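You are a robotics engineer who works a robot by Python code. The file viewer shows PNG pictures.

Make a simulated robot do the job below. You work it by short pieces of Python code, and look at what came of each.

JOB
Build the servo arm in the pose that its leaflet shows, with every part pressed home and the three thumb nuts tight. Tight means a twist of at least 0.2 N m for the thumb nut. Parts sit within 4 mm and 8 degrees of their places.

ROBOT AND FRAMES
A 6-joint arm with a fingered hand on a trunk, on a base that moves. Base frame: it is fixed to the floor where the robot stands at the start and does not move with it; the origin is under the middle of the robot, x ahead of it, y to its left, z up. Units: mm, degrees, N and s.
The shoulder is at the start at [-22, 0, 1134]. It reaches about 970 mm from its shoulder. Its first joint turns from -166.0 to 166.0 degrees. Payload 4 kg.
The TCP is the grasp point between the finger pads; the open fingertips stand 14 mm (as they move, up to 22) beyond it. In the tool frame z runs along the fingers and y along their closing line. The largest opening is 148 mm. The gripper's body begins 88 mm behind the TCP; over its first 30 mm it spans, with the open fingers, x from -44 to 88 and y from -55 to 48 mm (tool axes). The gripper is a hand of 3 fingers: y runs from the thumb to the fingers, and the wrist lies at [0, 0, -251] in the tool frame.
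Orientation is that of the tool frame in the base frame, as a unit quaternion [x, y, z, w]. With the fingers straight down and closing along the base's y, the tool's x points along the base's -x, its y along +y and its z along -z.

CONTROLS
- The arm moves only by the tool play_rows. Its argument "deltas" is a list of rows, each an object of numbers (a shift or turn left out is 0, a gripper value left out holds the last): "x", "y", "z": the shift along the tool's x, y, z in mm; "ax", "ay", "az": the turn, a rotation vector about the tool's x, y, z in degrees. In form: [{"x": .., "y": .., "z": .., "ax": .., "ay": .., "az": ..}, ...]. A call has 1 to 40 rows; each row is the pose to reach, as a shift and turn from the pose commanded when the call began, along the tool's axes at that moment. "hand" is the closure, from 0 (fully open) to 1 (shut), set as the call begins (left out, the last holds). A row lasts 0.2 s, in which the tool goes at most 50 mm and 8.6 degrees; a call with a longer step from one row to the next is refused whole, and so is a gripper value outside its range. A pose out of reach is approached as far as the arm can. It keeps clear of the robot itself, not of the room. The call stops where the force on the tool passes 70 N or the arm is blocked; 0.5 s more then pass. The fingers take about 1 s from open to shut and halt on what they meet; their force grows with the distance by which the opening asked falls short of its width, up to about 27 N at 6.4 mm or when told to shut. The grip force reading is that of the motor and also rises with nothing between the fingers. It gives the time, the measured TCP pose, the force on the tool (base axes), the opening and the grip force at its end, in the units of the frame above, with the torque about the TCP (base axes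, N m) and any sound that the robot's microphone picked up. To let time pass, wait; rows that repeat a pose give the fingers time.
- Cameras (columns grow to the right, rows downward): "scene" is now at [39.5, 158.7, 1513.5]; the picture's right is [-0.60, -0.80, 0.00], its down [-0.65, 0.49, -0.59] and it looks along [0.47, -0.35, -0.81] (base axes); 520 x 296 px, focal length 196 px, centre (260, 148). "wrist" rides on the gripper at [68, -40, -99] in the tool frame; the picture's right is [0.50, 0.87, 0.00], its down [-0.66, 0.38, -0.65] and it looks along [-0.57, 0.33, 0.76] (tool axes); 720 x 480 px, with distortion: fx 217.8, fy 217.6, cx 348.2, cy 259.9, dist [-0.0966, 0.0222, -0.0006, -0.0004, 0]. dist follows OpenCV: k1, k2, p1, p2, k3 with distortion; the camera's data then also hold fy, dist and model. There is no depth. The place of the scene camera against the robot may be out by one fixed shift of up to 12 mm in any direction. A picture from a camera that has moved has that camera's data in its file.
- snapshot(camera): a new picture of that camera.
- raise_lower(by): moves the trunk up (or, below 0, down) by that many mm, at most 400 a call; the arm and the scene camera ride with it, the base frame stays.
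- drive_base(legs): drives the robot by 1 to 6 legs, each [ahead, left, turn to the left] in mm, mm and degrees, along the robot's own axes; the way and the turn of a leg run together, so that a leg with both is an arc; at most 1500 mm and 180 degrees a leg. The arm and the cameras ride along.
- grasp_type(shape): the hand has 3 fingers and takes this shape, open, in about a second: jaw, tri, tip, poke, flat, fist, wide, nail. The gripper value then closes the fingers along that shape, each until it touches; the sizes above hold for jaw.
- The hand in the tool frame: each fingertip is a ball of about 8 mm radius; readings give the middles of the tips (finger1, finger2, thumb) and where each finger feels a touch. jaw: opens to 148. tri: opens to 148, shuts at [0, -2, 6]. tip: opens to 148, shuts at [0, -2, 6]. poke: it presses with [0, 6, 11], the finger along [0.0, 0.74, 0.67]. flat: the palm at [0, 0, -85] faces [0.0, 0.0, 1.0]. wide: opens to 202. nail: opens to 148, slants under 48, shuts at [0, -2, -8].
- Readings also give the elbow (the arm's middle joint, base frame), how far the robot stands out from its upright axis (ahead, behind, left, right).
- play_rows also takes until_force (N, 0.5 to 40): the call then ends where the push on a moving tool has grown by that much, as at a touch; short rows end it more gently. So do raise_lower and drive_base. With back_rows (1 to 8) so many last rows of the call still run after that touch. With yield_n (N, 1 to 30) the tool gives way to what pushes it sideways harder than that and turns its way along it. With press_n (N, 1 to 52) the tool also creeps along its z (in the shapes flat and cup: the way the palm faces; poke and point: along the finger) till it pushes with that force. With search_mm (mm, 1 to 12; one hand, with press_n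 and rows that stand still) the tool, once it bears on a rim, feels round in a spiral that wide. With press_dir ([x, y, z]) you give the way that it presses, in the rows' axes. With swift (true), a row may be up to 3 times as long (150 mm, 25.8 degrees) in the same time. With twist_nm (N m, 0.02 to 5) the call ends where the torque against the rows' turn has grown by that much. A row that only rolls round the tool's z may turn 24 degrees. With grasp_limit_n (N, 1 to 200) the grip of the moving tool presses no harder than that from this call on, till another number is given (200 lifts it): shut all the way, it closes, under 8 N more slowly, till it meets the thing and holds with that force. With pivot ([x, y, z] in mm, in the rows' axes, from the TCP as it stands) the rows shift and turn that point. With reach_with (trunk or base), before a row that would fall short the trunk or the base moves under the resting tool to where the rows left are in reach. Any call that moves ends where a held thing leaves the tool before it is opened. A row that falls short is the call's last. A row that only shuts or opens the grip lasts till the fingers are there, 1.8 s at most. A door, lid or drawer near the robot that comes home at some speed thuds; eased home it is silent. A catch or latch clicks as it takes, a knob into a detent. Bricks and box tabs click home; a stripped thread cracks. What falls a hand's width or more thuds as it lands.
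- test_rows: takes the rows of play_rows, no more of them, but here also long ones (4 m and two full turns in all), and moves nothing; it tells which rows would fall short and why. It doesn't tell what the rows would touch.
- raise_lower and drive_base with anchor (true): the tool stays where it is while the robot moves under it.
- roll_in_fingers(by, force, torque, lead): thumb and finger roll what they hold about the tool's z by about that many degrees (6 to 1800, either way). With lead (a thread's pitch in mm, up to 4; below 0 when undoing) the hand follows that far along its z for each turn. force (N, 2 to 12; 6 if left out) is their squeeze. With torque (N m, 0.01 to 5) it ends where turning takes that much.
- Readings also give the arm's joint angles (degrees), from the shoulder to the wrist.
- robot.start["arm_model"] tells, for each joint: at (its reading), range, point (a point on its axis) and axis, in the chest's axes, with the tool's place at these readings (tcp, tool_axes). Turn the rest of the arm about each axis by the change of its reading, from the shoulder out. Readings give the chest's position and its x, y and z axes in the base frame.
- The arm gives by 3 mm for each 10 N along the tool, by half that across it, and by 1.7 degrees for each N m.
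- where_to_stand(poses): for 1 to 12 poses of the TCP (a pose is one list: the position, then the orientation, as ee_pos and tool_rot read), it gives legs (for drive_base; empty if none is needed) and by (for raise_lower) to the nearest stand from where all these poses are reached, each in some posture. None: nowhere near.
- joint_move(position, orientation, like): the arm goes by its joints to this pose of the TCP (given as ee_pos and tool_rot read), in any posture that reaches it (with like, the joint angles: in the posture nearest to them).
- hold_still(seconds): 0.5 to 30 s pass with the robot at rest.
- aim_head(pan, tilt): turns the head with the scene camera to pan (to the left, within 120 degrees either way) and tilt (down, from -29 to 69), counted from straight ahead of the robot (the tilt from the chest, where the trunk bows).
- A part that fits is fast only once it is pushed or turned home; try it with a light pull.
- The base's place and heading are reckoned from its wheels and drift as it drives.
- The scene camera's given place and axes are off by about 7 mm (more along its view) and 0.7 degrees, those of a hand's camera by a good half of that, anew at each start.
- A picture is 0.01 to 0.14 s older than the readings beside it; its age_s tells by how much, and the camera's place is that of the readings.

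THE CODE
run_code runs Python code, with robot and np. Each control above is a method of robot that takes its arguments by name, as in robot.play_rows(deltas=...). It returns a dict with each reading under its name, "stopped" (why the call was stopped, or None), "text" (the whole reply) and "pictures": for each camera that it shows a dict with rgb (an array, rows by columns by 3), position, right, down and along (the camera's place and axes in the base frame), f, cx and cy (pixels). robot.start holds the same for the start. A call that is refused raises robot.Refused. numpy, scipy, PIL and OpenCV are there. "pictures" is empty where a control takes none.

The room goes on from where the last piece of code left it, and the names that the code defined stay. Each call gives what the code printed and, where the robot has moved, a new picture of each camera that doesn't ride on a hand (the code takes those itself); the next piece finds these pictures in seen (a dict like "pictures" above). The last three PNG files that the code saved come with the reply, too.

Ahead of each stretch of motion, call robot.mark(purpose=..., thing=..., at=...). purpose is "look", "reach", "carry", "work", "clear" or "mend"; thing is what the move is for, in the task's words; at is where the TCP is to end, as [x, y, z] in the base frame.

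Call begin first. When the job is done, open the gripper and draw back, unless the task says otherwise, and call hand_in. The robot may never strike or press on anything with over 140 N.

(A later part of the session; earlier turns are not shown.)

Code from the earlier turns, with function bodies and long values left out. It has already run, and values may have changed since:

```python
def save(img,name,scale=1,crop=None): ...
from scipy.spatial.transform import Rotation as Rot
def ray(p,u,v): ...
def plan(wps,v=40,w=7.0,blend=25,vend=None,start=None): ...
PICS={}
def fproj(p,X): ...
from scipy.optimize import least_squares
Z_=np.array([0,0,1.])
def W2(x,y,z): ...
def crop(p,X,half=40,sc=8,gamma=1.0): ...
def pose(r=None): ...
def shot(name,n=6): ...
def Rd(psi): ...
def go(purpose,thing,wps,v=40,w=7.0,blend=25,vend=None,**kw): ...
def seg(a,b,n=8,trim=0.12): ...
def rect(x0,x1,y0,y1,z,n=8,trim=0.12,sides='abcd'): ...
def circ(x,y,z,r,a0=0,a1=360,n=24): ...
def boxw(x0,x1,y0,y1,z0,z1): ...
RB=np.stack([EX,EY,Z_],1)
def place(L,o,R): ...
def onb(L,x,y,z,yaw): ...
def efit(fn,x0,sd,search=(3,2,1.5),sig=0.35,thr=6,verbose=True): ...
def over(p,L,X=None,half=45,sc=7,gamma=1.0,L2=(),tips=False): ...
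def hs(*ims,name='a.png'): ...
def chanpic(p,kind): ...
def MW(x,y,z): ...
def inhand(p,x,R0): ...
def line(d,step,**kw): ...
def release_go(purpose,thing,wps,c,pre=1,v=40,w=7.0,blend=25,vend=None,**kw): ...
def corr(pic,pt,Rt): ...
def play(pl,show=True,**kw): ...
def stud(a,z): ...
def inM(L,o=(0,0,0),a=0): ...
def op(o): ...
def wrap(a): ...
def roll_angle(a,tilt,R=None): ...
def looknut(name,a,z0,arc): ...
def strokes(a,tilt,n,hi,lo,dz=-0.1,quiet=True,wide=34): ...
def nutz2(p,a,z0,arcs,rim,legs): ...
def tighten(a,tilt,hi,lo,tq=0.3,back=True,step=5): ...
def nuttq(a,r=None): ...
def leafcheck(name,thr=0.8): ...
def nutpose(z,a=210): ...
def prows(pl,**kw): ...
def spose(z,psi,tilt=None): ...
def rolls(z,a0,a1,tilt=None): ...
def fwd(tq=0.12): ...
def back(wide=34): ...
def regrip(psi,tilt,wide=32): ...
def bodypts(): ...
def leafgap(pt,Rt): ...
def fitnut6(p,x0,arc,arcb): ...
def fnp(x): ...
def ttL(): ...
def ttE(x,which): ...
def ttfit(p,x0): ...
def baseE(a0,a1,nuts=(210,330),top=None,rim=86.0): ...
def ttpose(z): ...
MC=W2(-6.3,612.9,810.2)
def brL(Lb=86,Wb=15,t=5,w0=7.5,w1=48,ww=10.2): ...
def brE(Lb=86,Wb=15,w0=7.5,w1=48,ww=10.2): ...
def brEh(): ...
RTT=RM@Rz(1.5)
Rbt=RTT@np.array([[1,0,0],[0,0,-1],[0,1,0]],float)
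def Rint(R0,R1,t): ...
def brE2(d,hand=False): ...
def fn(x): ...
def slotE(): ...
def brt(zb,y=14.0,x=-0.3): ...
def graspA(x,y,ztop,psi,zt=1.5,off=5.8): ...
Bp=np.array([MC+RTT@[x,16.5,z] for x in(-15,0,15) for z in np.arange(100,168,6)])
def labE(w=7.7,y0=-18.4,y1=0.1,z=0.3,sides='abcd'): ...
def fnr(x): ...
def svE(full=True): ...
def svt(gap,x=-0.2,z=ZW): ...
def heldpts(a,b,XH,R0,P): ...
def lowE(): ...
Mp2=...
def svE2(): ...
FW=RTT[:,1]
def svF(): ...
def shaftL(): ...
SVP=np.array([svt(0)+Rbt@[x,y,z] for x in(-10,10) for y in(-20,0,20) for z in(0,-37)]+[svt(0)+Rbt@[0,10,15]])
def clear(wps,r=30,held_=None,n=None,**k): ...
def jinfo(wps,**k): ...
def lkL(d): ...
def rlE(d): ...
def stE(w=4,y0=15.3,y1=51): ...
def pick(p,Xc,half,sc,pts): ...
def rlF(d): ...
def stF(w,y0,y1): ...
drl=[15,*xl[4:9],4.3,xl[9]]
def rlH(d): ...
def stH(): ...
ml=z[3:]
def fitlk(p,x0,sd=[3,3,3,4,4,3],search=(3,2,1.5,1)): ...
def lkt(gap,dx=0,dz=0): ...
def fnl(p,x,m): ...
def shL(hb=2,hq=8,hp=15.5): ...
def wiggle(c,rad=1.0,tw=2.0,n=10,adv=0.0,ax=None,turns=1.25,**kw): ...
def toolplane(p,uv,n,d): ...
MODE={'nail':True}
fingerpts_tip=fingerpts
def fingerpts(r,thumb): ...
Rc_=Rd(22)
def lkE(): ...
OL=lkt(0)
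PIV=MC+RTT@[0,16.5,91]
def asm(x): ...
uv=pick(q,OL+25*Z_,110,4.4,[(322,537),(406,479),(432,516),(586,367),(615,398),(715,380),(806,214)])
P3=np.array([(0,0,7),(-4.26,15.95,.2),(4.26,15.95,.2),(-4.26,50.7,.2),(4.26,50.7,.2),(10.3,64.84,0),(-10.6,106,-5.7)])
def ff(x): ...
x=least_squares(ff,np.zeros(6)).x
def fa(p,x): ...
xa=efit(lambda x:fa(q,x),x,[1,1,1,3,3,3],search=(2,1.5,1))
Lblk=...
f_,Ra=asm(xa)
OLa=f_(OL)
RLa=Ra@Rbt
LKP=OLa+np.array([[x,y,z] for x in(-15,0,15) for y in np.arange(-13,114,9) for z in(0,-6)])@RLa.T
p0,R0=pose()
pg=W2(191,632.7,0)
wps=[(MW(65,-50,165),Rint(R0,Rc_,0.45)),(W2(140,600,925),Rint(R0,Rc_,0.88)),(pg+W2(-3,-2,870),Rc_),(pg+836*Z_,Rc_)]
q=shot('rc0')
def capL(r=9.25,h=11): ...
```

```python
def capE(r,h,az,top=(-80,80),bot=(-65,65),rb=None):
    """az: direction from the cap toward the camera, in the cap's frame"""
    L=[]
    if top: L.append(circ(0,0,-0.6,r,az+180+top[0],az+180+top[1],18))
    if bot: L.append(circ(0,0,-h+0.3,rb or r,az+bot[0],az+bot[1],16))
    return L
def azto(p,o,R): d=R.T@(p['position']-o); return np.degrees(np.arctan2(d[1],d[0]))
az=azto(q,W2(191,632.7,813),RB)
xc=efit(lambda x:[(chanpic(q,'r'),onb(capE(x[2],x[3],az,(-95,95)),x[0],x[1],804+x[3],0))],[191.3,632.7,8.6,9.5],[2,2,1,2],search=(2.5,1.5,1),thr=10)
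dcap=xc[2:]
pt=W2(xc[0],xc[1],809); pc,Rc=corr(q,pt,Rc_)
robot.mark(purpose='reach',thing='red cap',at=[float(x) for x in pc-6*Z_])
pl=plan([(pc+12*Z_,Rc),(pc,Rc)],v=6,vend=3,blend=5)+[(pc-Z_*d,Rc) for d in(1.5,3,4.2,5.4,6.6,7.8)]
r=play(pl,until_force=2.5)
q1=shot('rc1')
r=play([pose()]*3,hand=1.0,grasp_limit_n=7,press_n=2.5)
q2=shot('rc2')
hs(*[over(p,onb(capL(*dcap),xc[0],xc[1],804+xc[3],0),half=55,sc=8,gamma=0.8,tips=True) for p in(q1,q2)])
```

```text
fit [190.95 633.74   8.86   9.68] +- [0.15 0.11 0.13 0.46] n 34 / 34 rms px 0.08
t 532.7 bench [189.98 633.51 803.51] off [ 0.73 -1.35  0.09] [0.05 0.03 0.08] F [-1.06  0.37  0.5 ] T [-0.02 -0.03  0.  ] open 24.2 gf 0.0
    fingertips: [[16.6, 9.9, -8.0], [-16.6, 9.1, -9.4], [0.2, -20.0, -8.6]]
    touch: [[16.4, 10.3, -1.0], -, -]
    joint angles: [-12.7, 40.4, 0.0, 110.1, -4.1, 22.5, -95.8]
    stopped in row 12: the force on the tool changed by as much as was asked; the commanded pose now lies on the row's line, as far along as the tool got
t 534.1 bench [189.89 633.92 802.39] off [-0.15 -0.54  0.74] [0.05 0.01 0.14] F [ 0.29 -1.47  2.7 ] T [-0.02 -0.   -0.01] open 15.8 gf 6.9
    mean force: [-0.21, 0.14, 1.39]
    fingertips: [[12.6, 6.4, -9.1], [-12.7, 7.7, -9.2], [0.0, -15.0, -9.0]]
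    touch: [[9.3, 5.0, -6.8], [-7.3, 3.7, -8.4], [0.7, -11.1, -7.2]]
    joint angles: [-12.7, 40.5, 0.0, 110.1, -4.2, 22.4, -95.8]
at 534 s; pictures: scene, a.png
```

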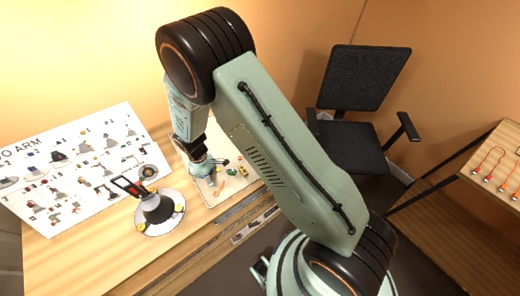

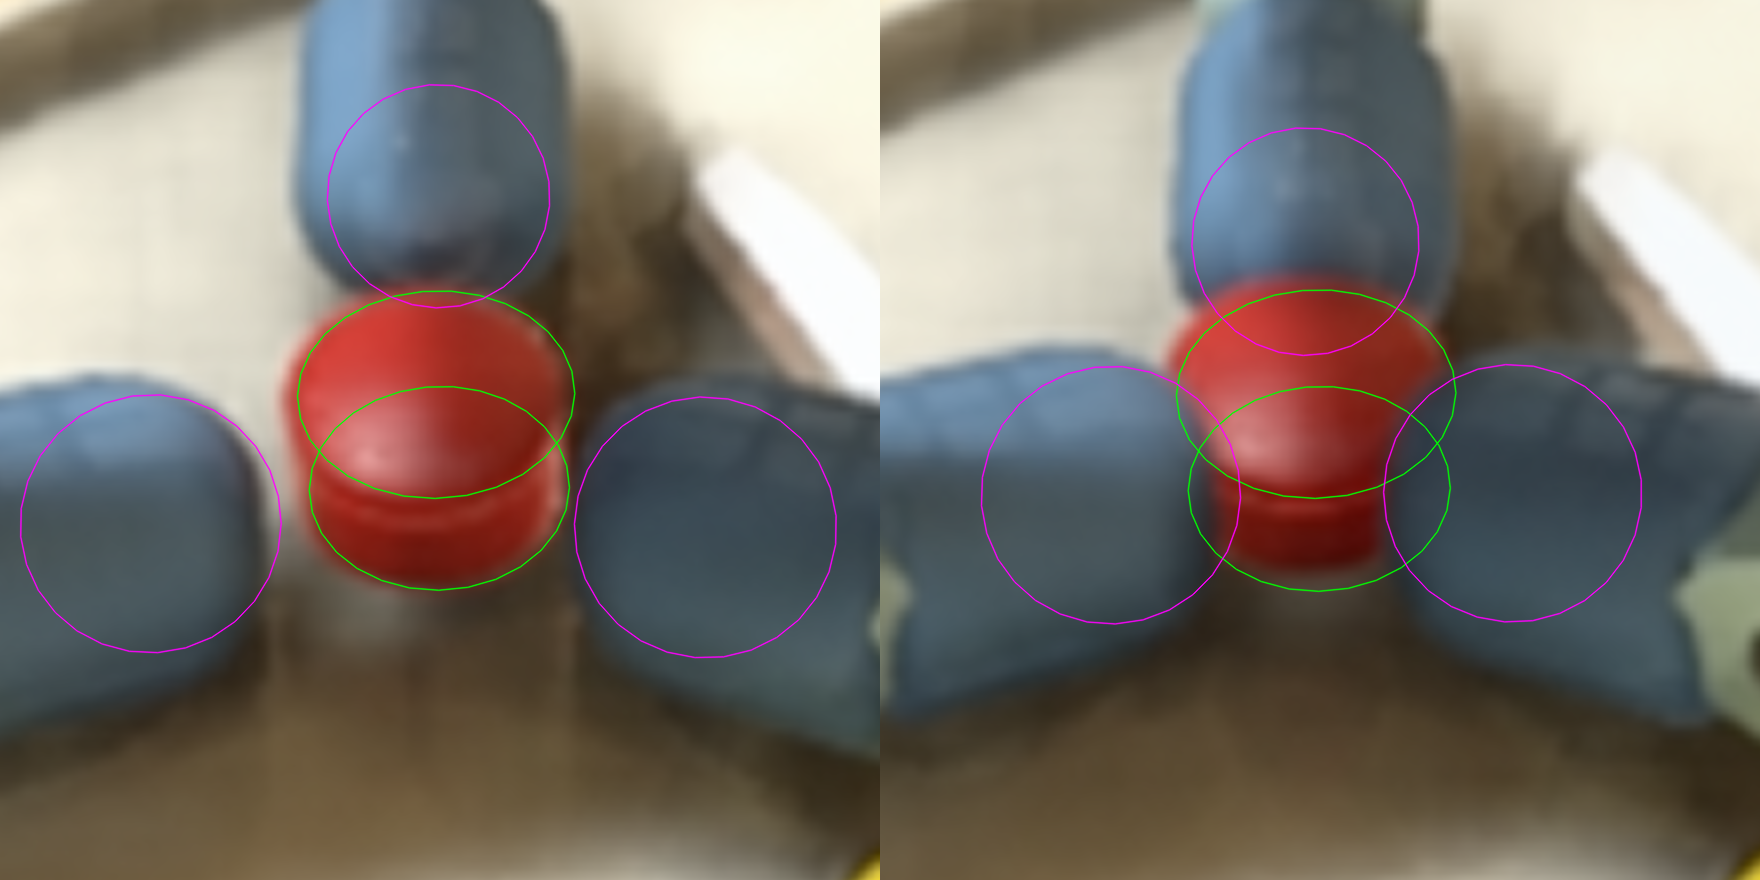

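```python
R_cp=np.diag([1.,-1,-1])
XC=np.array([0,-0.3,-11.7,0,0,0])   # top centre of the cap in the tool frame
def pitchR(psi,Rpart):
    """tool looking along the part's -z, thumb at angle psi in the part's x-y plane"""
    return Rpart@RB.T@Rd(psi)
Rh=pitchR(22,RLa); NL=RLa[:,2]
ph=OLa+NL*(24+9.7)-Rh@XC[:3]+W2(2,0,1)
p0,R0=pose()
wps=[(p0+W2(0,0,45),R0),(W2(140,600,925),Rint(R0,Rh,0.12)),(MW(60,-45,160),Rint(R0,Rh,0.6)),(ph,Rh)]
jinfo(wps,blend=30); print(clear(wps,r=15,blend=30))
go('carry','red cap',wps,blend=30,hand=1.0,grasp_limit_n=10)
q=shot('rc3')
def fa2(p,x):
    f,R=asm(x); L_,S_=lkE()
    return [(p,place(L_,f(OL),R@Rbt)),(chanpic(p,'r'),place(S_,f(OL),R@Rbt))]
o_,R_=inhand(q,XC,R_cp)
hs(over(q,sum([l for _,l in fa(q,xa)],[])+place([circ(0,0,7,3)],OLa,RLa),OLa,half=80,sc=5.5,gamma=0.6,L2=place(capL(*dcap),o_,R_)),crop(q,OLa,80,5.5,0.6)[0])
```

```text
rows 17 minJ5 18.0 steps [ 6.  6.  5. 30.  9. 34.] J6 -96.0 64.0 end [ -61.   54.  124. -113.   97.   64.    0.]
[75. 82. 89. 83. 67. 55. 43. 37. 33. 30. 29. 22. 17. 15. 13. 12. 11.]
t 537.9 bench [ -9.4  585.46 959.37] off [-0.8  -1.56 -0.24] [ 0.07  0.07 -0.03] F [-0.28  0.57  0.  ] T [ 0.05  0.02 -0.01] open 15.3 gf 9.8
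    fingertips: [[12.6, 6.4, -9.1], [-11.2, 5.6, -9.0], [0.0, -15.0, -9.0]]
    touch: [[8.3, 2.6, -8.7], [-7.4, 2.7, -9.5], [1.2, -10.0, -9.1]]
    joint angles: [-61.4, 54.2, 0.0, 124.0, -112.9, 97.2, 64.4]
at 538 s; pictures: scene, a.png
```

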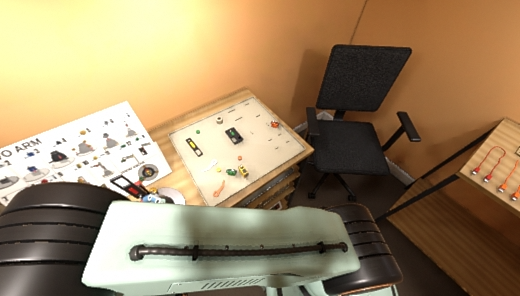

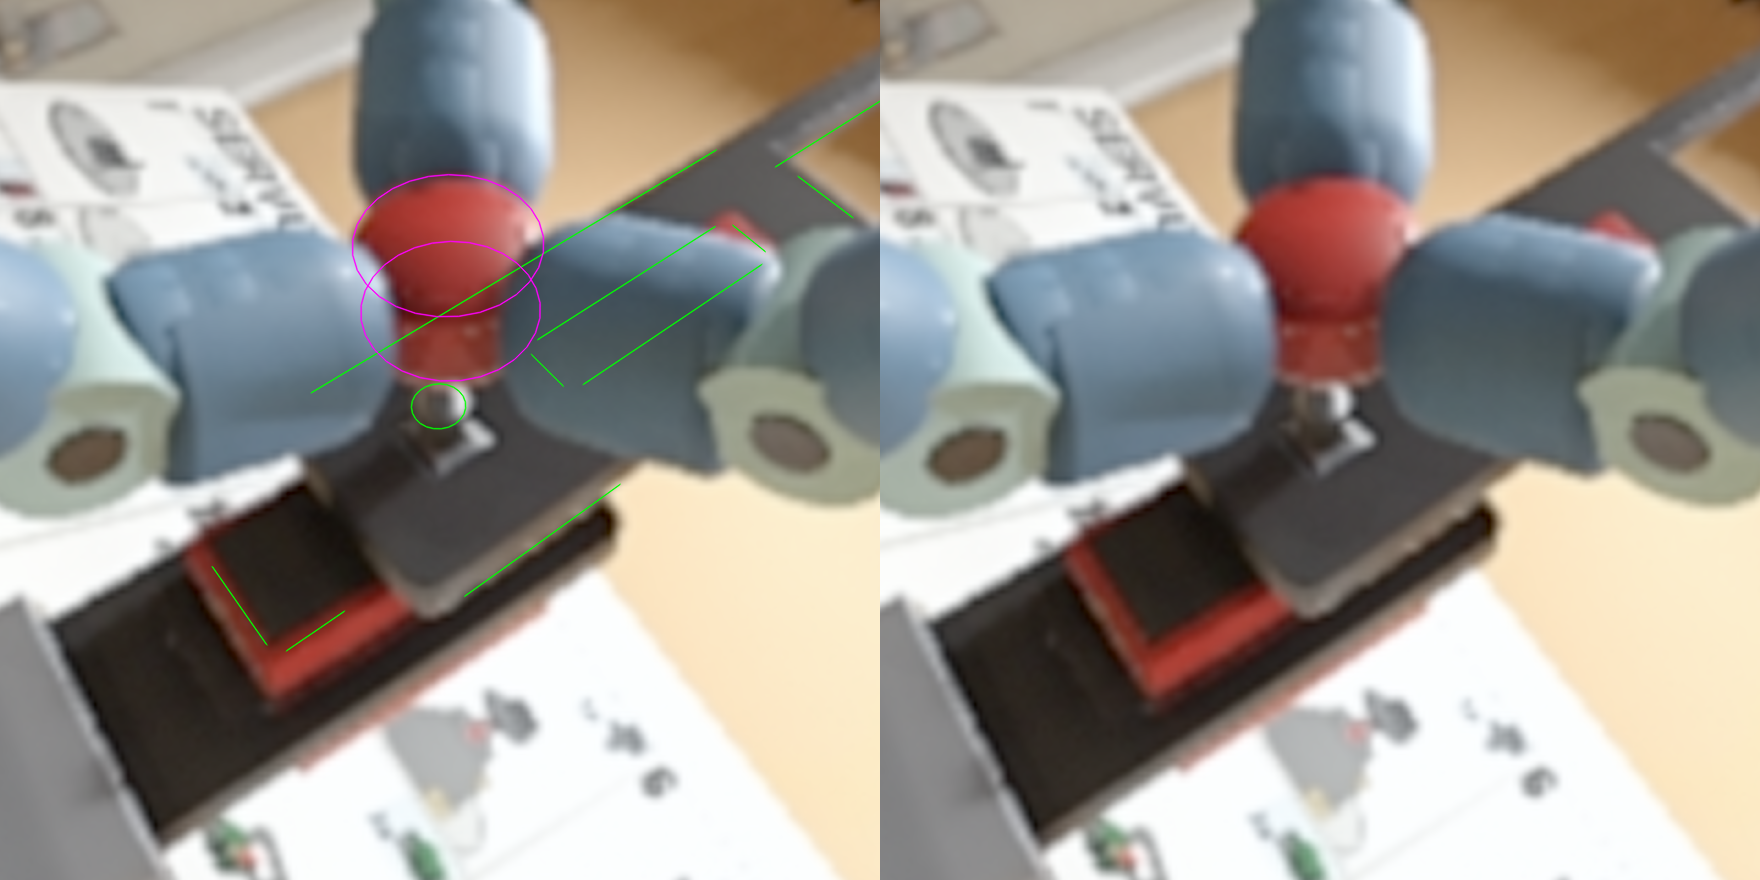

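```python
print('OL',RTT.T@(OL-MC),'OLa',RTT.T@(OLa-MC))
def ttE2(): return [seg((-17,10,81),(17,10,81),8,0),seg((19,11,100.4),(19,22,100.4),4,0),seg((19,23,83),(19,23,98),5,0),circ(0,0,81,29.8,-150,-30,14),circ(0,0,81,29.8,170,200,5)]
def brV(): return [seg((14.8,-62,-4.8),(14.8,-8,-4.8),12,0),seg((-14.8,-64,-.3),(-14.8,-50,-.3),5,0)]
OB=brt(81.0,14.0,0.0); OS=MC+RTT@[0,4.2,139.3]
def fall(x):
    out=[]
    for k,d in(('rl15',x[12:15]),('rc3',x[15:18])):
        p=PICS[k]; f,R=asm(x[:6]); sh=RTT@d
        Rl=R@Rot.from_rotvec(RTT@x[9:12],degrees=True).as_matrix()@Rbt; ol=f(OS+RTT@(np.array([0,-7,10])+x[6:9]))+sh
        L_,S_=lkE()
        if k=='rc3': L_=[seg((-15.1,42,-.5),(-15.1,80,-.5),8,0),seg((14.8,-8,-5.6),(14.8,12,-5.6),6,0),L_[2],L_[3]]; S_=[seg((-4.26,47,.2),(-4.26,50,.2),3,0),seg((-3.5,50.7,.2),(0,50.7,.2),3,0)]
        L_=L_+[seg((-8,-13,0),(11,-13,0),6,0)]
        lab=[seg((-7.77,-18.1,.3),(7.77,-18.1,.3)),seg((7.77,-18,.3),(7.77,-9,.3))]
        out+=[(p,place(ttE2(),MC+sh,RTT)+place(brV(),f(OB)+sh,R@Rbt)+place(L_,ol,Rl)),(chanpic(p,'r'),place(S_,ol,Rl)+place(lab,f(OS)+sh,R@Rbt))]
    return out
xj=efit(fall,np.r_[0,0,0,0.8,-2,0,np.zeros(12)],np.r_[.3,.3,.3,1.5,2,1,.3,.4,.4,1.5,1.5,1,[.5]*6],search=(4,3,2,1.5,1))
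f,R=asm(xj[:6]); RLa=R@Rot.from_rotvec(RTT@xj[9:12],degrees=True).as_matrix()@Rbt; OLa=f(OS+RTT@(np.array([0,-7,10])+xj[6:9])); print(RTT.T@(OLa-MC))
OLq=OLa+RTT@xj[15:18]
hs(over(q,fall(xj)[2][1]+fall(xj)[3][1]+place([circ(0,0,7,2.6)]+rect(-4,4,-4,4,0,2,0),OLq,RLa),OLa-15*Z_,half=130,sc=6,gamma=0.6))
```

```text
OL [  0.59  -2.55 149.79] OLa [ -1.34  -4.18 148.81]
fit [-0.12 -0.07  0.45  1.92 -0.06  0.69 -0.11 -0.73 -1.13 -1.33 -2.77 -1.74  0.18 -0.9  -0.28 -0.2  -1.07 -0.07] +- [0.18 0.25 0.16 0.46 0.23 0.29 0.17 0.31 0.11 0.64 0.34 0.49 0.16 0.2  0.12 0.19 0.25 0.08] n 192 / 244 rms px 0.23
[ -0.03  -5.51 147.92]
at 538 s; pictures: a.png
```

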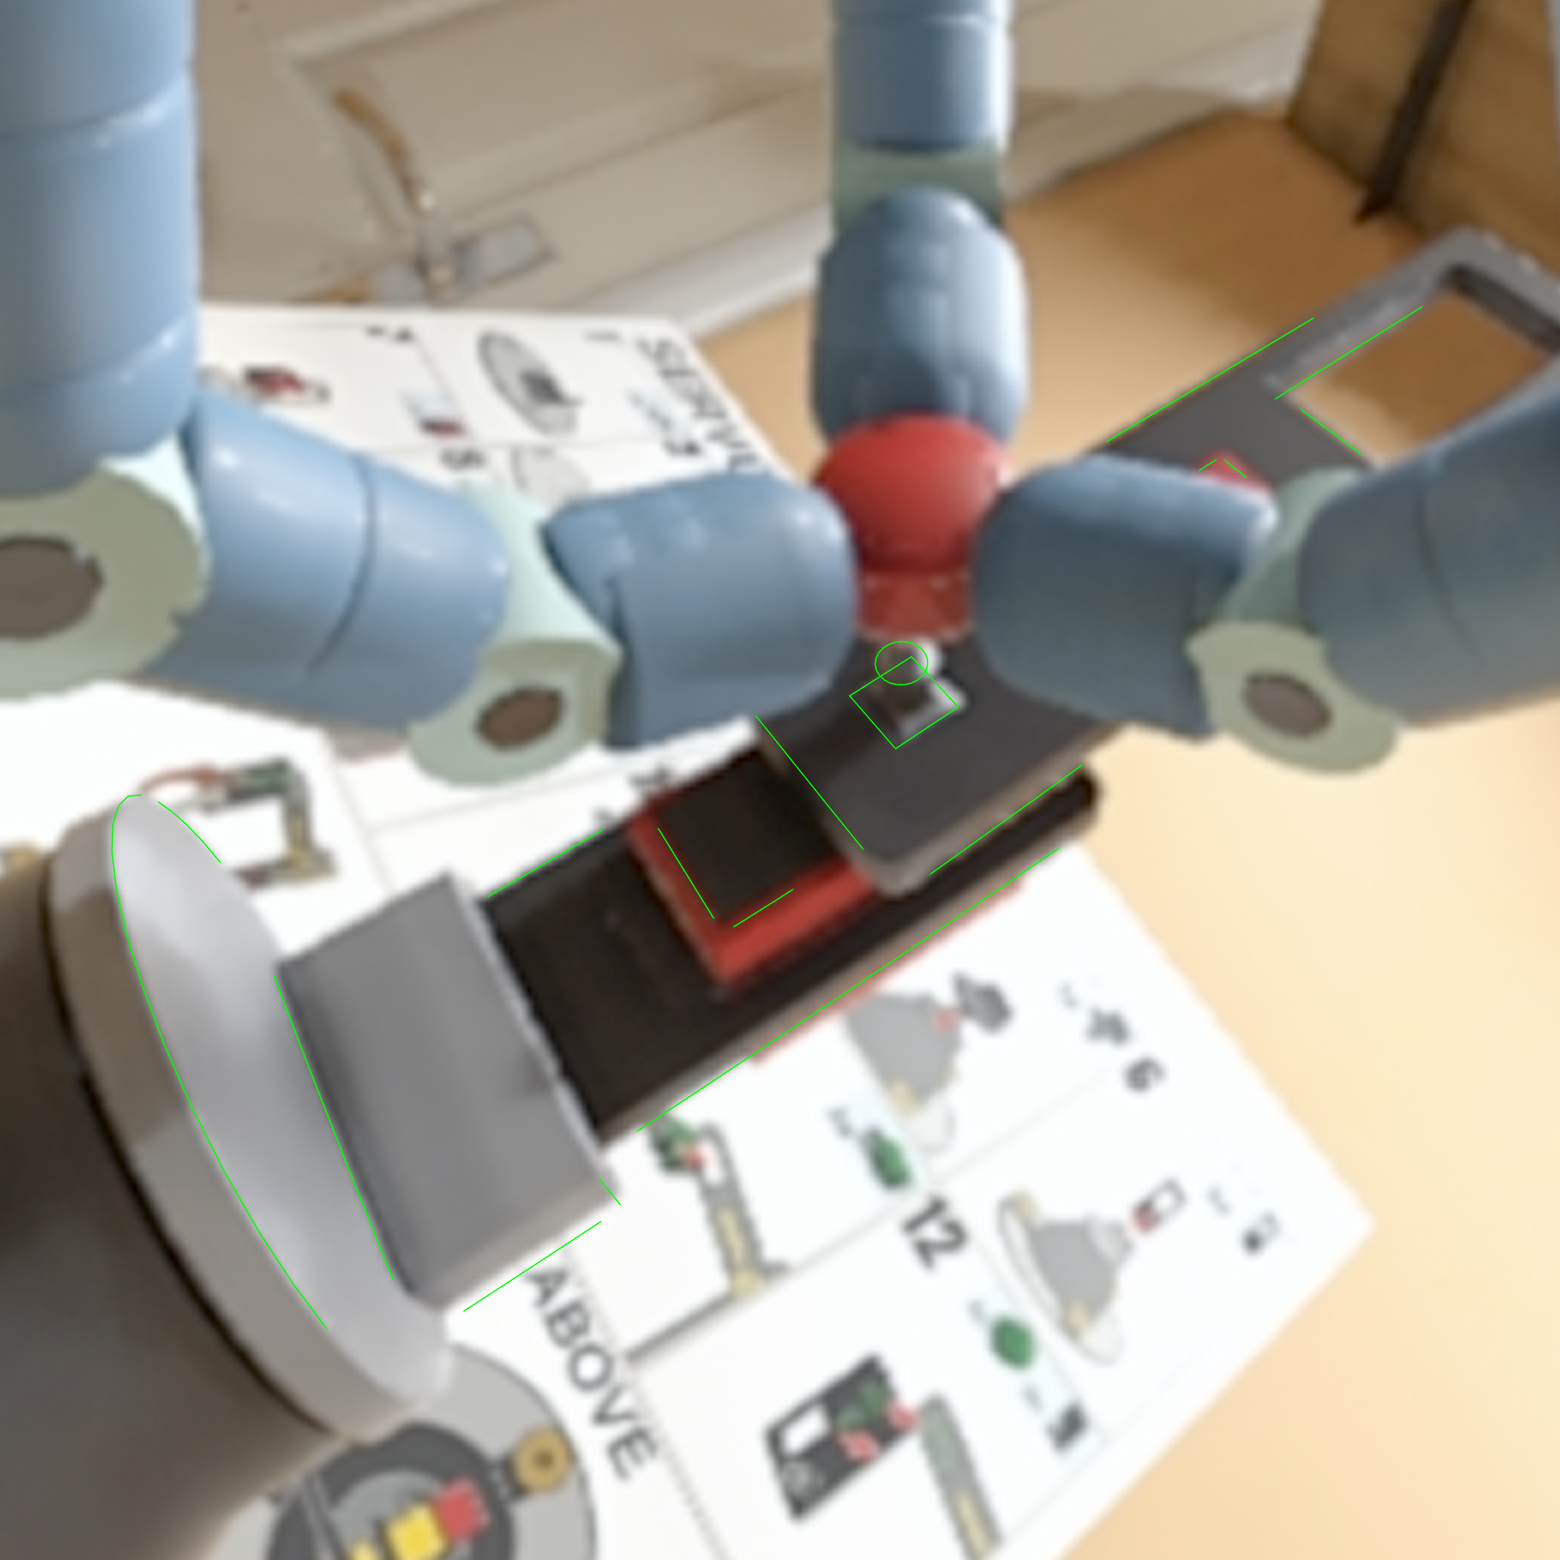

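```python
def onY(p,uv,Y):
    o,d=ray(p,*uv); return o+d*(Y-(o-MC)@FW)/(d@FW)
uv=pick(q,OLa-15*Z_,130,6,[(913,657)])[0]
for Yf in(-4,-5.2,-6.5): print(Yf,RTT.T@(onY(q,uv,Yf-6.8)-MC))
PIN=onY(q,uv,-12.0)
az=azto(q,*inhand(q,XC,R_cp))
XC1=efit(lambda x:[(chanpic(q,'r'),place(capE(*dcap,az,(-75,75),(-25,25)),*inhand(q,np.r_[x,0,0,0],R_cp)))],XC[:3],[.6,.6,.6],search=(2,1.5,1),thr=10)
Rt=pitchR(22,Rot.from_rotvec(RTT@np.radians([1.0,0,0])).as_matrix()@Rbt); AX=Rt[:,2]
pt=PIN-AX*2.5-Rt@(XC1+[0,0,dcap[1]]); pc,Rc=corr(q,pt,Rt); p0,R0=pose()
robot.mark(purpose='carry',thing='red cap',at=[float(x) for x in pc+9.3*AX])
pl=plan([(pc-3*AX,Rc),(pc,Rc)],v=5,vend=2,blend=3)+[(pc+AX*d,Rc) for d in(1.2,2.4,3.5,4.6,5.7,6.8,7.9,9,10,11,12)]
r=play(pl,until_force=3)
q=shot('rc4'); o_,R_=inhand(q,np.r_[XC1,0,0,0],R_cp); print('cap bottom',RTT.T@(o_+R_@[0,0,-dcap[1]]-MC))
hs(over(q,place(capL(*dcap),o_,R_),OLa,half=80,sc=5.5,gamma=0.6),crop(q,OLa,80,5.5,0.6)[0])
```

```text
-4 [ -1.8  -10.8  150.16]
-5.2 [ -1.12 -12.   149.7 ]
-6.5 [ -0.39 -13.3  149.22]
fit [  0.9   -1.27 -12.73] +- [0.2  0.14 0.27] n 33 / 34 rms px 0.21
t 541.8 bench [ -8.91 611.47 959.8 ] off [-0.6  -1.97 -0.54] [ 0.07 -0.23 -0.07] F [ 0.13 -0.99 -0.5 ] T [-0.02  0.01  0.02] open 15.4 gf 9.9
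    fingertips: [[12.7, 5.7, -10.2], [-12.1, 6.6, -9.2], [0.0, -15.0, -9.0]]
    touch: [[9.3, 2.8, -8.3], [-6.3, 3.1, -9.6], [-0.8, -9.8, -10.0]]
    joint angles: [-57.7, 54.0, 0.0, 122.6, -117.7, 96.6, 65.3]
    stopped in row 16: the force on the tool changed by as much as was asked; the commanded pose now lies on the row's line, as far along as the tool got
cap bottom [ -0.64  -4.03 149.46]
at 542 s; pictures: scene, a.png
```

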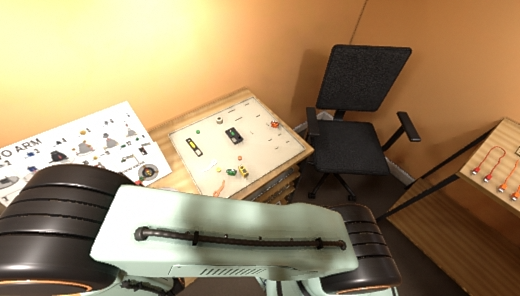

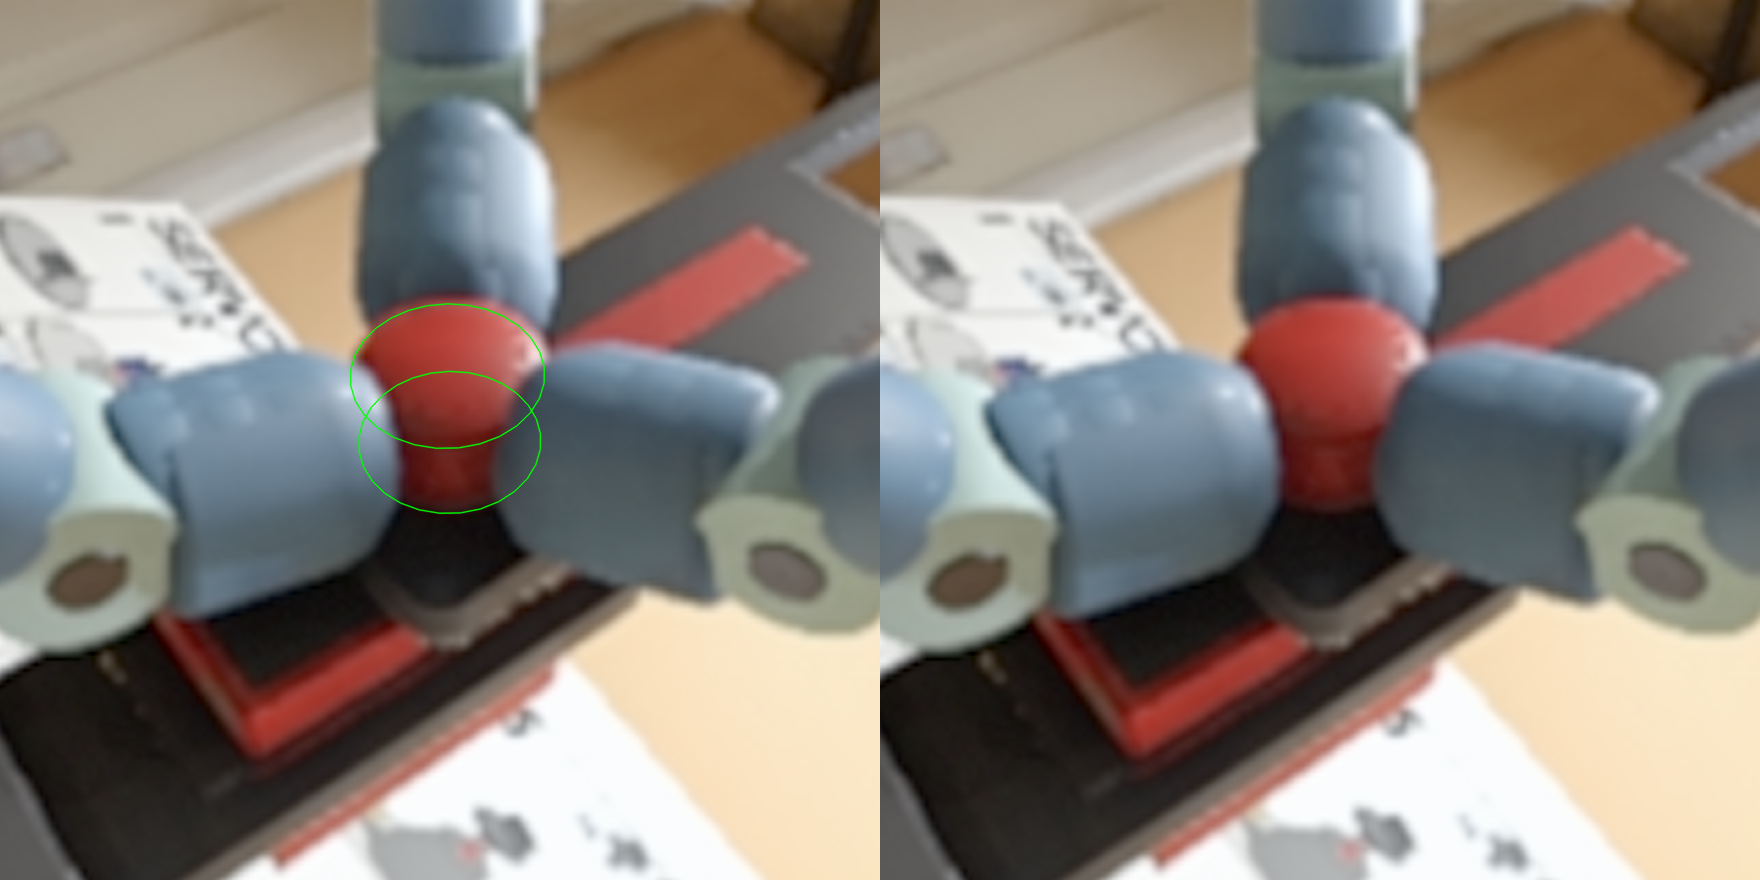

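```python
def lkfit(p,o0,R0_,sd=[2,3,2,1.5,1,1],search=(4,3,2,1.5,1),L=None,S=None):
    L=L or [seg((-15.1,42,-.5),(-15.1,80,-.5),8,0),seg((14.8,-8,-5.6),(14.8,2,-5.6),6,0),seg((4,-13,0),(11,-13,0),4,0)]+lkE()[0][2:4]
    S=S or [seg((-4.26,25,.2),(-4.26,49,.2),8,0),seg((4.26,28,.2),(4.26,49,.2),8,0),seg((-3,50.7,.2),(3,50.7,.2),4,0)]
    def pf(x): return o0+RTT@x[:3],Rot.from_rotvec(RTT@x[3:],degrees=True).as_matrix()@R0_
    x=efit(lambda x:[(p,place(L,*pf(x))),(chanpic(p,'r'),place(S,*pf(x)))],np.zeros(6),sd,search=search)
    o,R=pf(x); print('link',RTT.T@(o-MC),Rot.from_matrix(RTT.T@R@Rbt.T@RTT).as_rotvec(degrees=True)); return o,R,place(L+S,o,R)
_=lkfit(q,MC+RTT@[-0.6,-2.5,149.4],Rot.from_rotvec(RTT@np.radians([-1.5,-2.8,-1])).as_matrix()@Rbt)
robot.mark(purpose='work',thing='red cap',at=[float(x) for x in pose()[0]+2*AX])
r=line(2.4*AX,0.8)
q=shot('rc5'); o_,R_=inhand(q,np.r_[XC1,0,0,0],R_cp); print('cap bottom',RTT.T@(o_+R_@[0,0,-dcap[1]]-MC))
ol,Rl_,LL=lkfit(q,_[0],_[1])
hs(over(q,place(capL(*dcap),o_,R_)+LL,OLa+15*Z_,half=100,sc=4.5,gamma=0.6),crop(q,OLa,60,7.5,0.5)[0])
```

```text
fit [ 1.68 -2.41 -1.59 -0.76 -0.26 -0.86] +- [0.45 0.86 0.39 0.49 0.23 0.54] n 44 / 51 rms px 0.24
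link [  1.08  -4.91 147.81] [-2.27 -3.05 -1.85]
t 542.6 bench [ -8.17 613.12 959.99] off [-0.08 -2.7  -0.39] [ 0.06 -0.24 -0.07] F [-1.14 -4.39 -0.5 ] T [-0.03  0.03  0.04] open 14.9 gf 10.2
    fingertips: [[12.7, 5.7, -10.2], [-12.1, 6.6, -9.2], [0.0, -15.0, -9.0]]
    touch: [[10.2, 4.7, -7.6], [-7.3, 3.3, -9.6], [0.6, -10.2, -9.6]]
    joint angles: [-57.5, 54.0, 0.0, 122.5, -117.9, 96.5, 65.2]
cap bottom [ -0.42  -2.52 149.36]
fit [ 1.32 -0.68 -1.16 -1.65 -0.34 -0.7 ] +- [0.37 0.7  0.33 0.4  0.2  0.52] n 47 / 51 rms px 0.21
link [  2.39  -5.59 146.65] [-3.94 -3.41 -2.52]
at 543 s; pictures: scene, a.png
```

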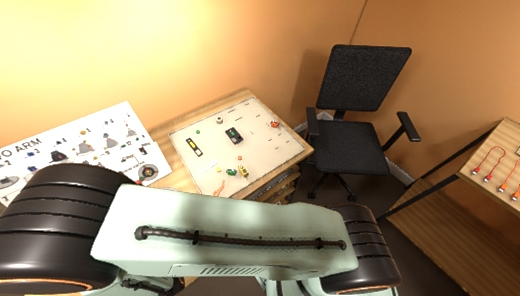

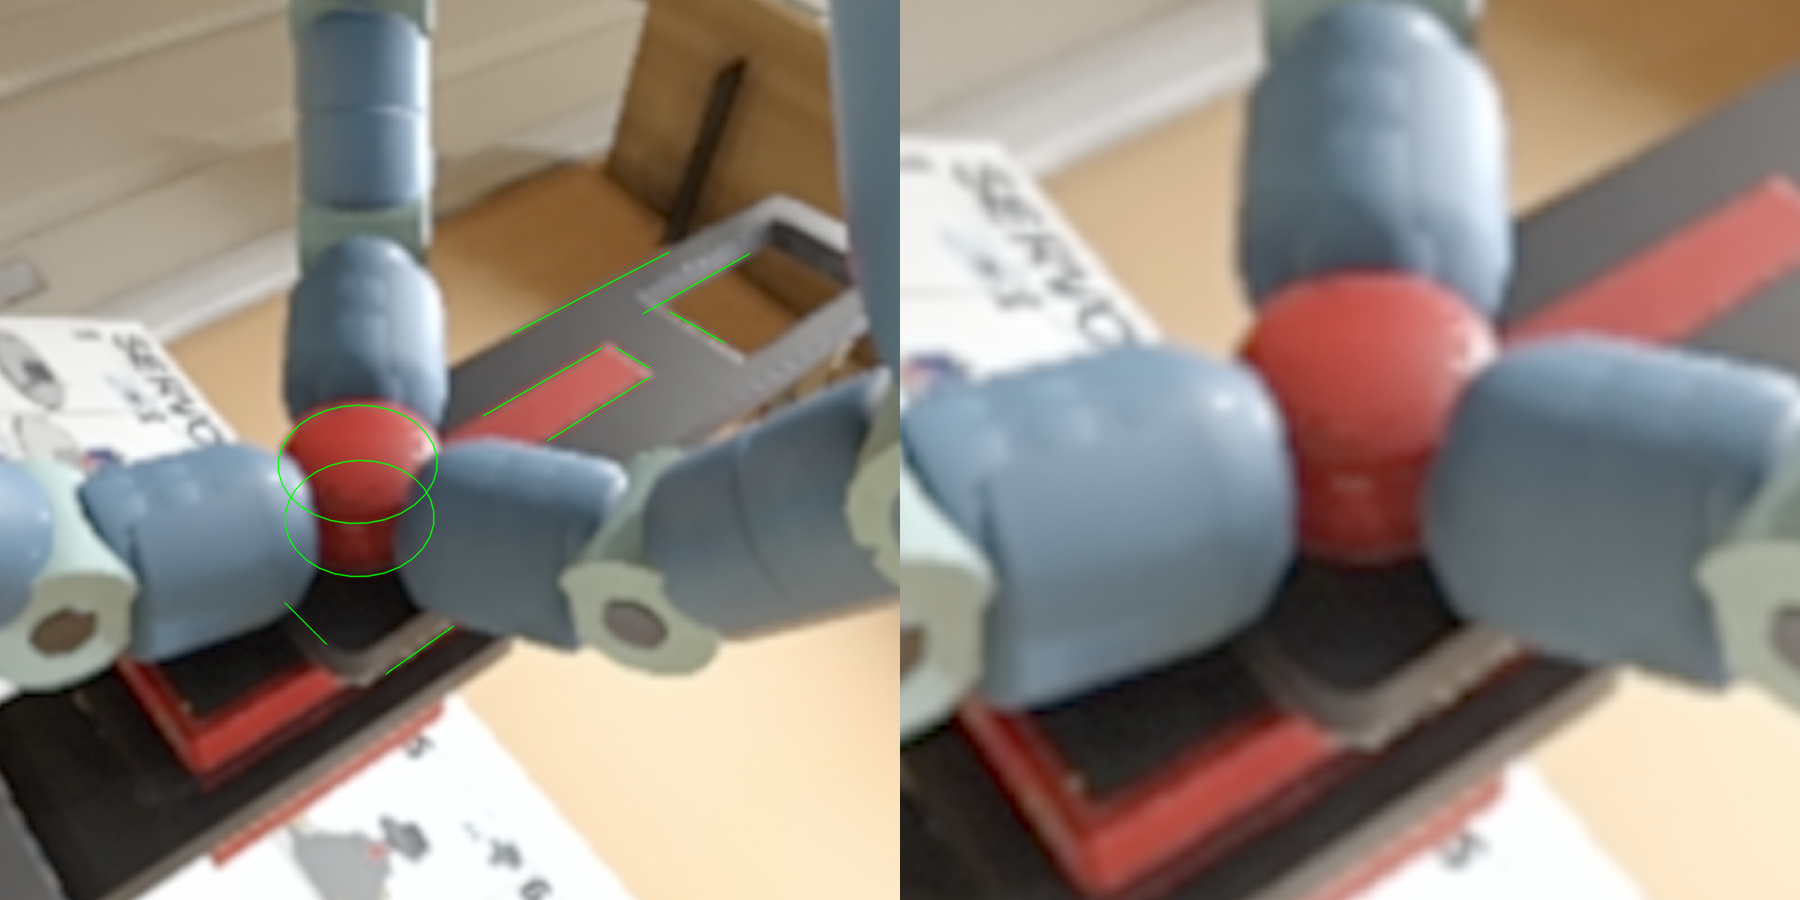

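```python
p0,R0=pose()
robot.mark(purpose='clear',thing='red cap',at=[float(x) for x in p0-19*AX])
r=play([(p0-AX*d,R0) for d in(1.5,4,11,19)],hand=op(24))
q=shot('rc6')
robot.mark(purpose='work',thing='red cap',at=[float(x) for x in p0-10*AX])
p1=p0-19*AX
r=play([(p1+AX*d,R0) for d in(0.1,0.5,1.5,2.7,3.9,5,6,7,8,9,10,11,12)],hand=op(2),until_force=3.5)
q2=shot('rc7')
hs(crop(q,OLa,70,6.4,0.6)[0],crop(q2,OLa,70,6.4,0.6)[0])
```

```text
t 543.8 bench [ -8.73 595.88 960.24] off [ 1.05 -1.02  0.18] [ 0.11 -0.29 -0.15] F [-0.41  0.05  0.2 ] T [-0.01  0.01  0.  ] open 23.2 gf 0.1
    fingertips: [[17.8, 9.3, -8.5], [-16.3, 9.3, -9.7], [0.0, -19.0, -8.8]]
    joint angles: [-59.8, 54.1, 0.0, 123.7, -115.4, 97.3, 66.3]
t 546.5 bench [ -9.46 599.23 960.69] off [ 0.1  -2.02  1.04] [ 0.08 -0.23 -0.16] F [-0.37 -1.76 -0.6 ] T [-0.01 -0.   -0.01] open 0.0 gf 10.3
    fingertips: [[4.8, 2.8, -8.0], [-4.9, 2.9, -7.2], [0.1, -7.6, -8.8]]
    joint angles: [-59.3, 54.1, 0.0, 123.4, -115.9, 97.1, 66.0]
    stopped in row 8: the force on the tool changed by as much as was asked; the commanded pose now lies on the row's line, as far along as the tool got
at 546 s; pictures: scene, a.png
```

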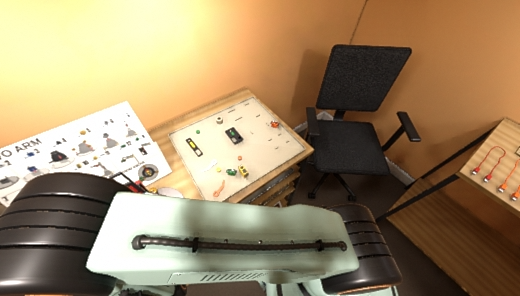

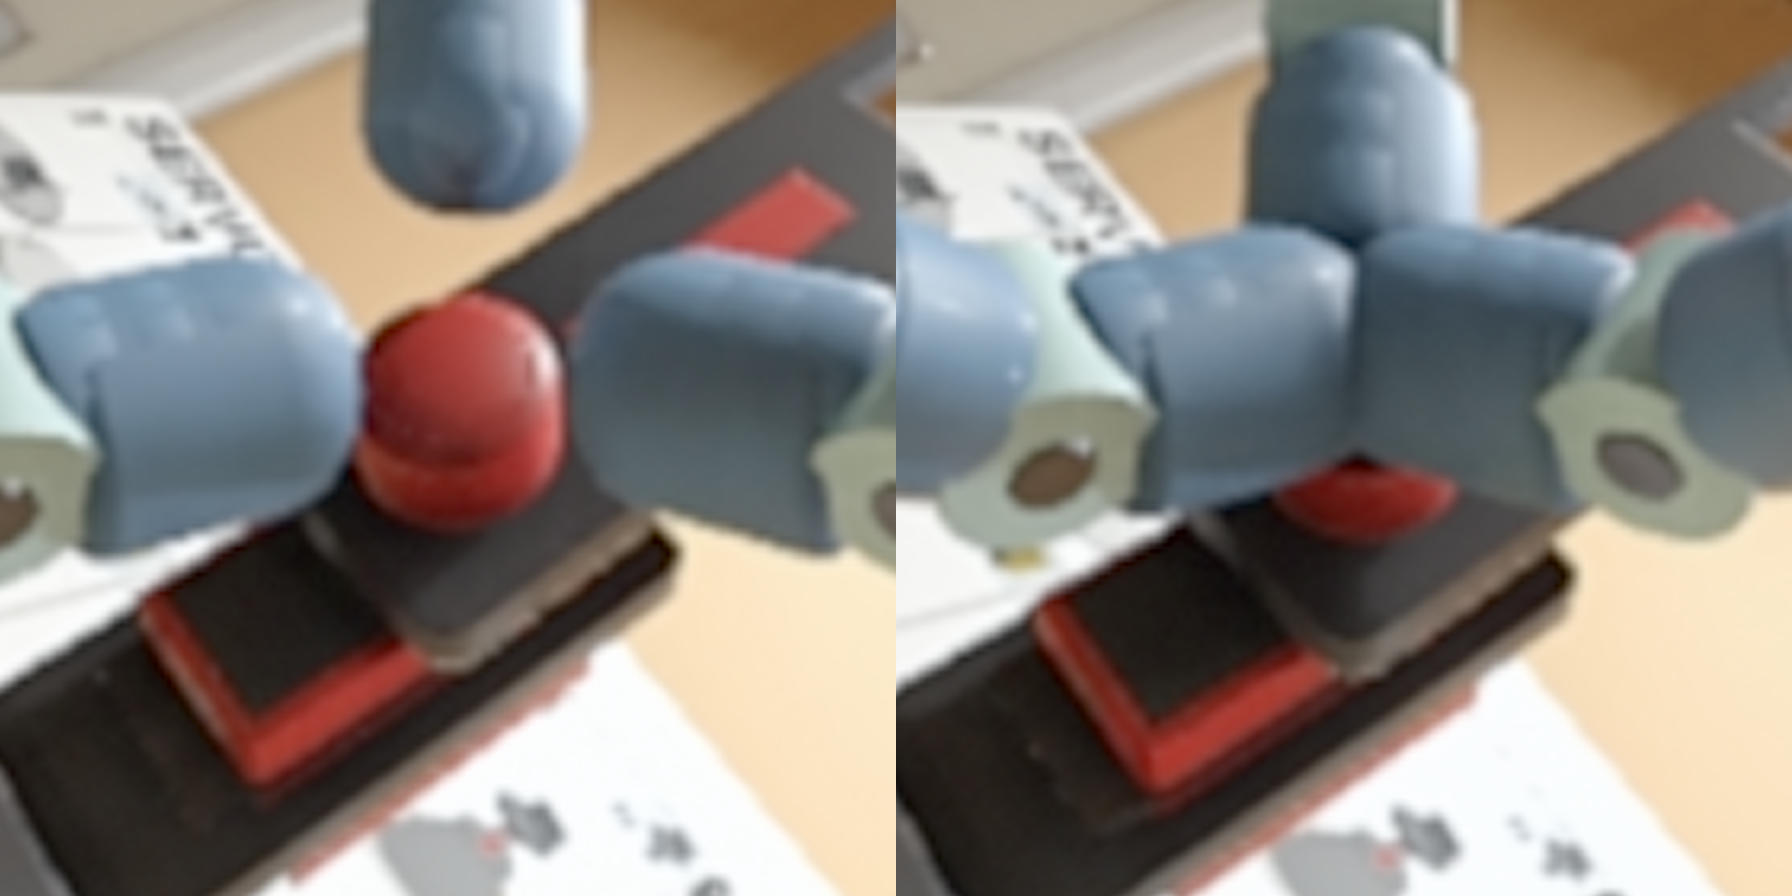

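```python
def capon(p,o0,R0_,top=(-85,85),bot=(-60,60),g0=1.0,extra=True):
    L=[seg((-15.1,42,-.5),(-15.1,70,-.5),8,0),seg((14.8,-8,-5.6),(14.8,8,-5.6),6,0),seg((14.5,-8,-.3),(14.5,8,-.3),6,0),seg((-2,-13,-.2),(11,-13,-.2),6,0)]
    S=[seg((-4.26,40,.2),(-4.26,49,.2),4,0),seg((-3,50.7,.2),(3,50.7,.2),4,0)]
    az=azto(p,o0,R0_)
    def g(x):
        o,R=o0+RTT@x[:3],Rot.from_rotvec(RTT@x[3:6],degrees=True).as_matrix()@R0_
        return [(p,place(L,o,R)),(chanpic(p,'r'),place(S,o,R)+place(capE(*dcap,az,top,bot),o+R@[0,0,x[6]+dcap[1]],R))]
    x=efit(g,[0,0,0,0,0,0,g0],[2,1,2,1.5,1,1,3],search=(4,3,2,1.5,1)); return x,sum([l for _,l in g(x)],[])
o0=MC+RTT@[-0.5,-3,149.3]; R0_=Rot.from_rotvec(RTT@np.radians([-0.5,-2.8,-1])).as_matrix()@Rbt
x6,L6=capon(q,o0,R0_); x7,L7=capon(q2,o0,R0_,None,(-35,35))
hs(over(q,L6,OLa+10*Z_,80,5.6,0.6),over(q2,L7,OLa+10*Z_,80,5.6,0.6))
```

```text
fit [ 1.66 -2.32 -1.17  2.27 -0.21  0.14  2.48] +- [0.26 0.63 0.23 0.48 0.24 0.66 0.29] n 49 / 68 rms px 0.21
fit [ 1.73 -0.36 -0.35 -0.52  0.25 -0.61  1.48] +- [0.35 0.81 0.31 0.56 0.26 0.67 0.23] n 46 / 50 rms px 0.2
at 546 s; pictures: a.png
```

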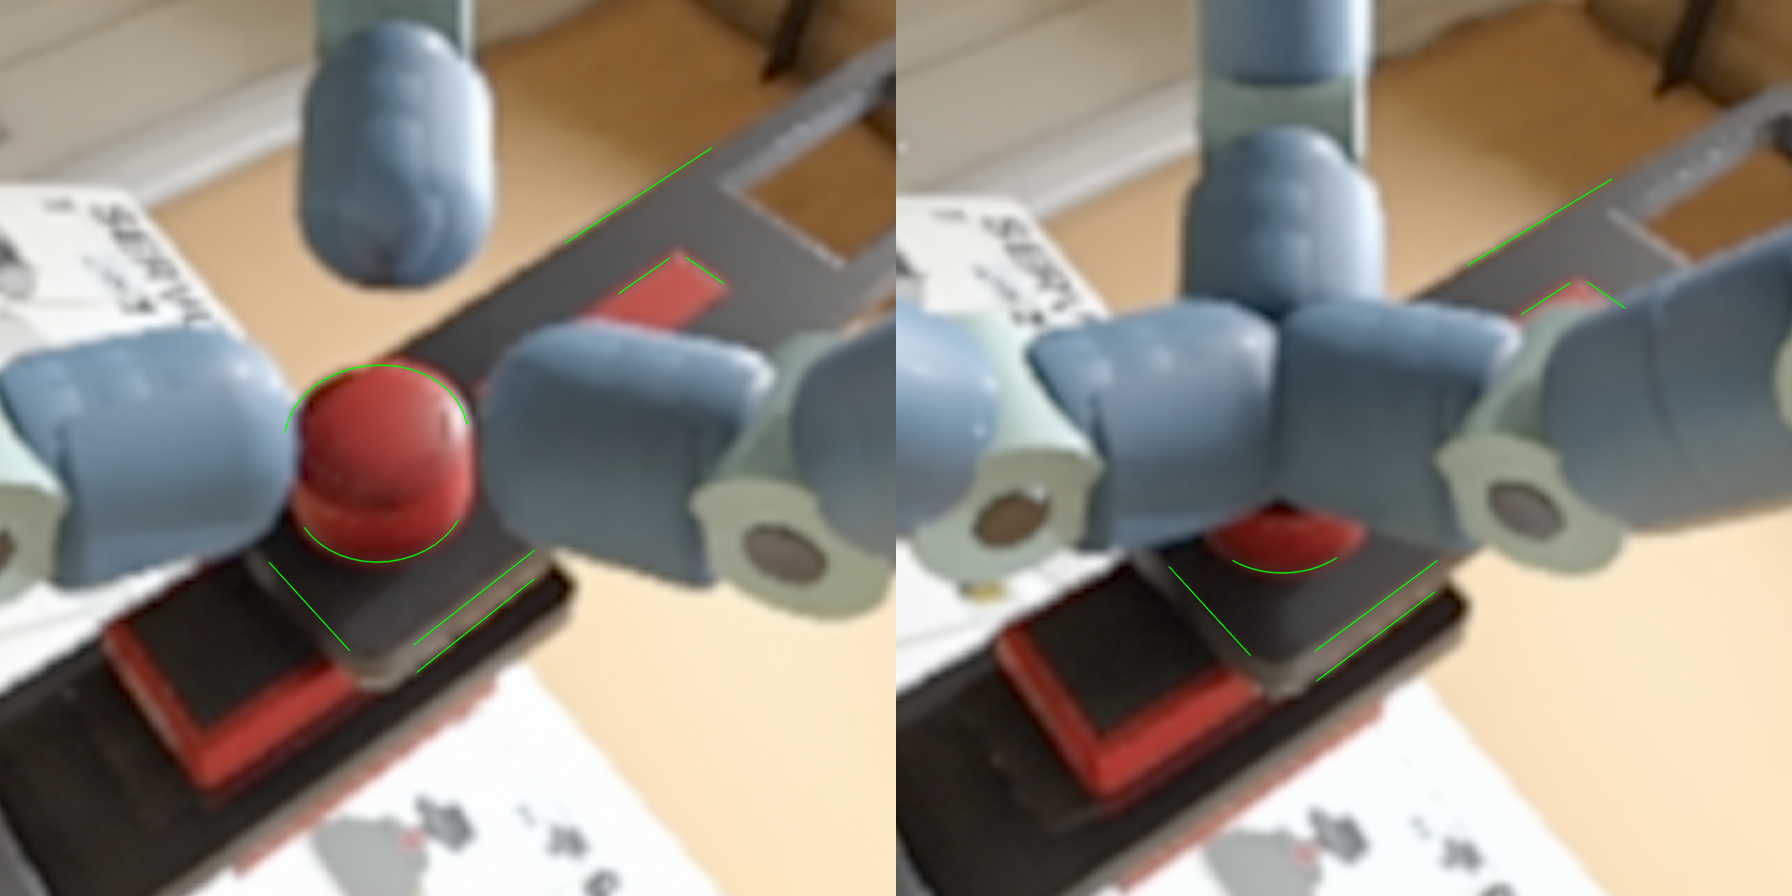

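```python
r=line(3.0*AX,0.6)
q=shot('rc8'); x8,L8=capon(q,o0+RTT@x7[:3],R0_,None,(-35,35))
hs(over(q,L8,OLa+10*Z_,80,5.6,0.6),over(q,inM([circ(72*np.cos(np.radians(210)),72*np.sin(np.radians(210)),23,r_) for r_ in(3.3,13.5)]),stud(210,18),60,5,0.7))
```

```text
t 547.6 bench [ -9.97 601.51 960.21] off [-0.68 -2.73  0.51] [ 0.12 -0.23 -0.08] F [-1.72 -6.08  2.1 ] T [-0.03  0.01  0.  ] open 0.0 gf 10.1
    fingertips: [[4.8, 2.8, -8.0], [-5.5, 2.4, -6.8], [0.1, -7.6, -8.8]]
    joint angles: [-59.1, 54.1, 0.0, 123.3, -116.2, 97.1, 66.0]
fit [-0.16  0.27 -0.83 -1.95  0.16 -0.71  1.21] +- [0.35 0.81 0.3  0.55 0.26 0.65 0.21] n 45 / 50 rms px 0.15
at 548 s; pictures: scene, a.png
```

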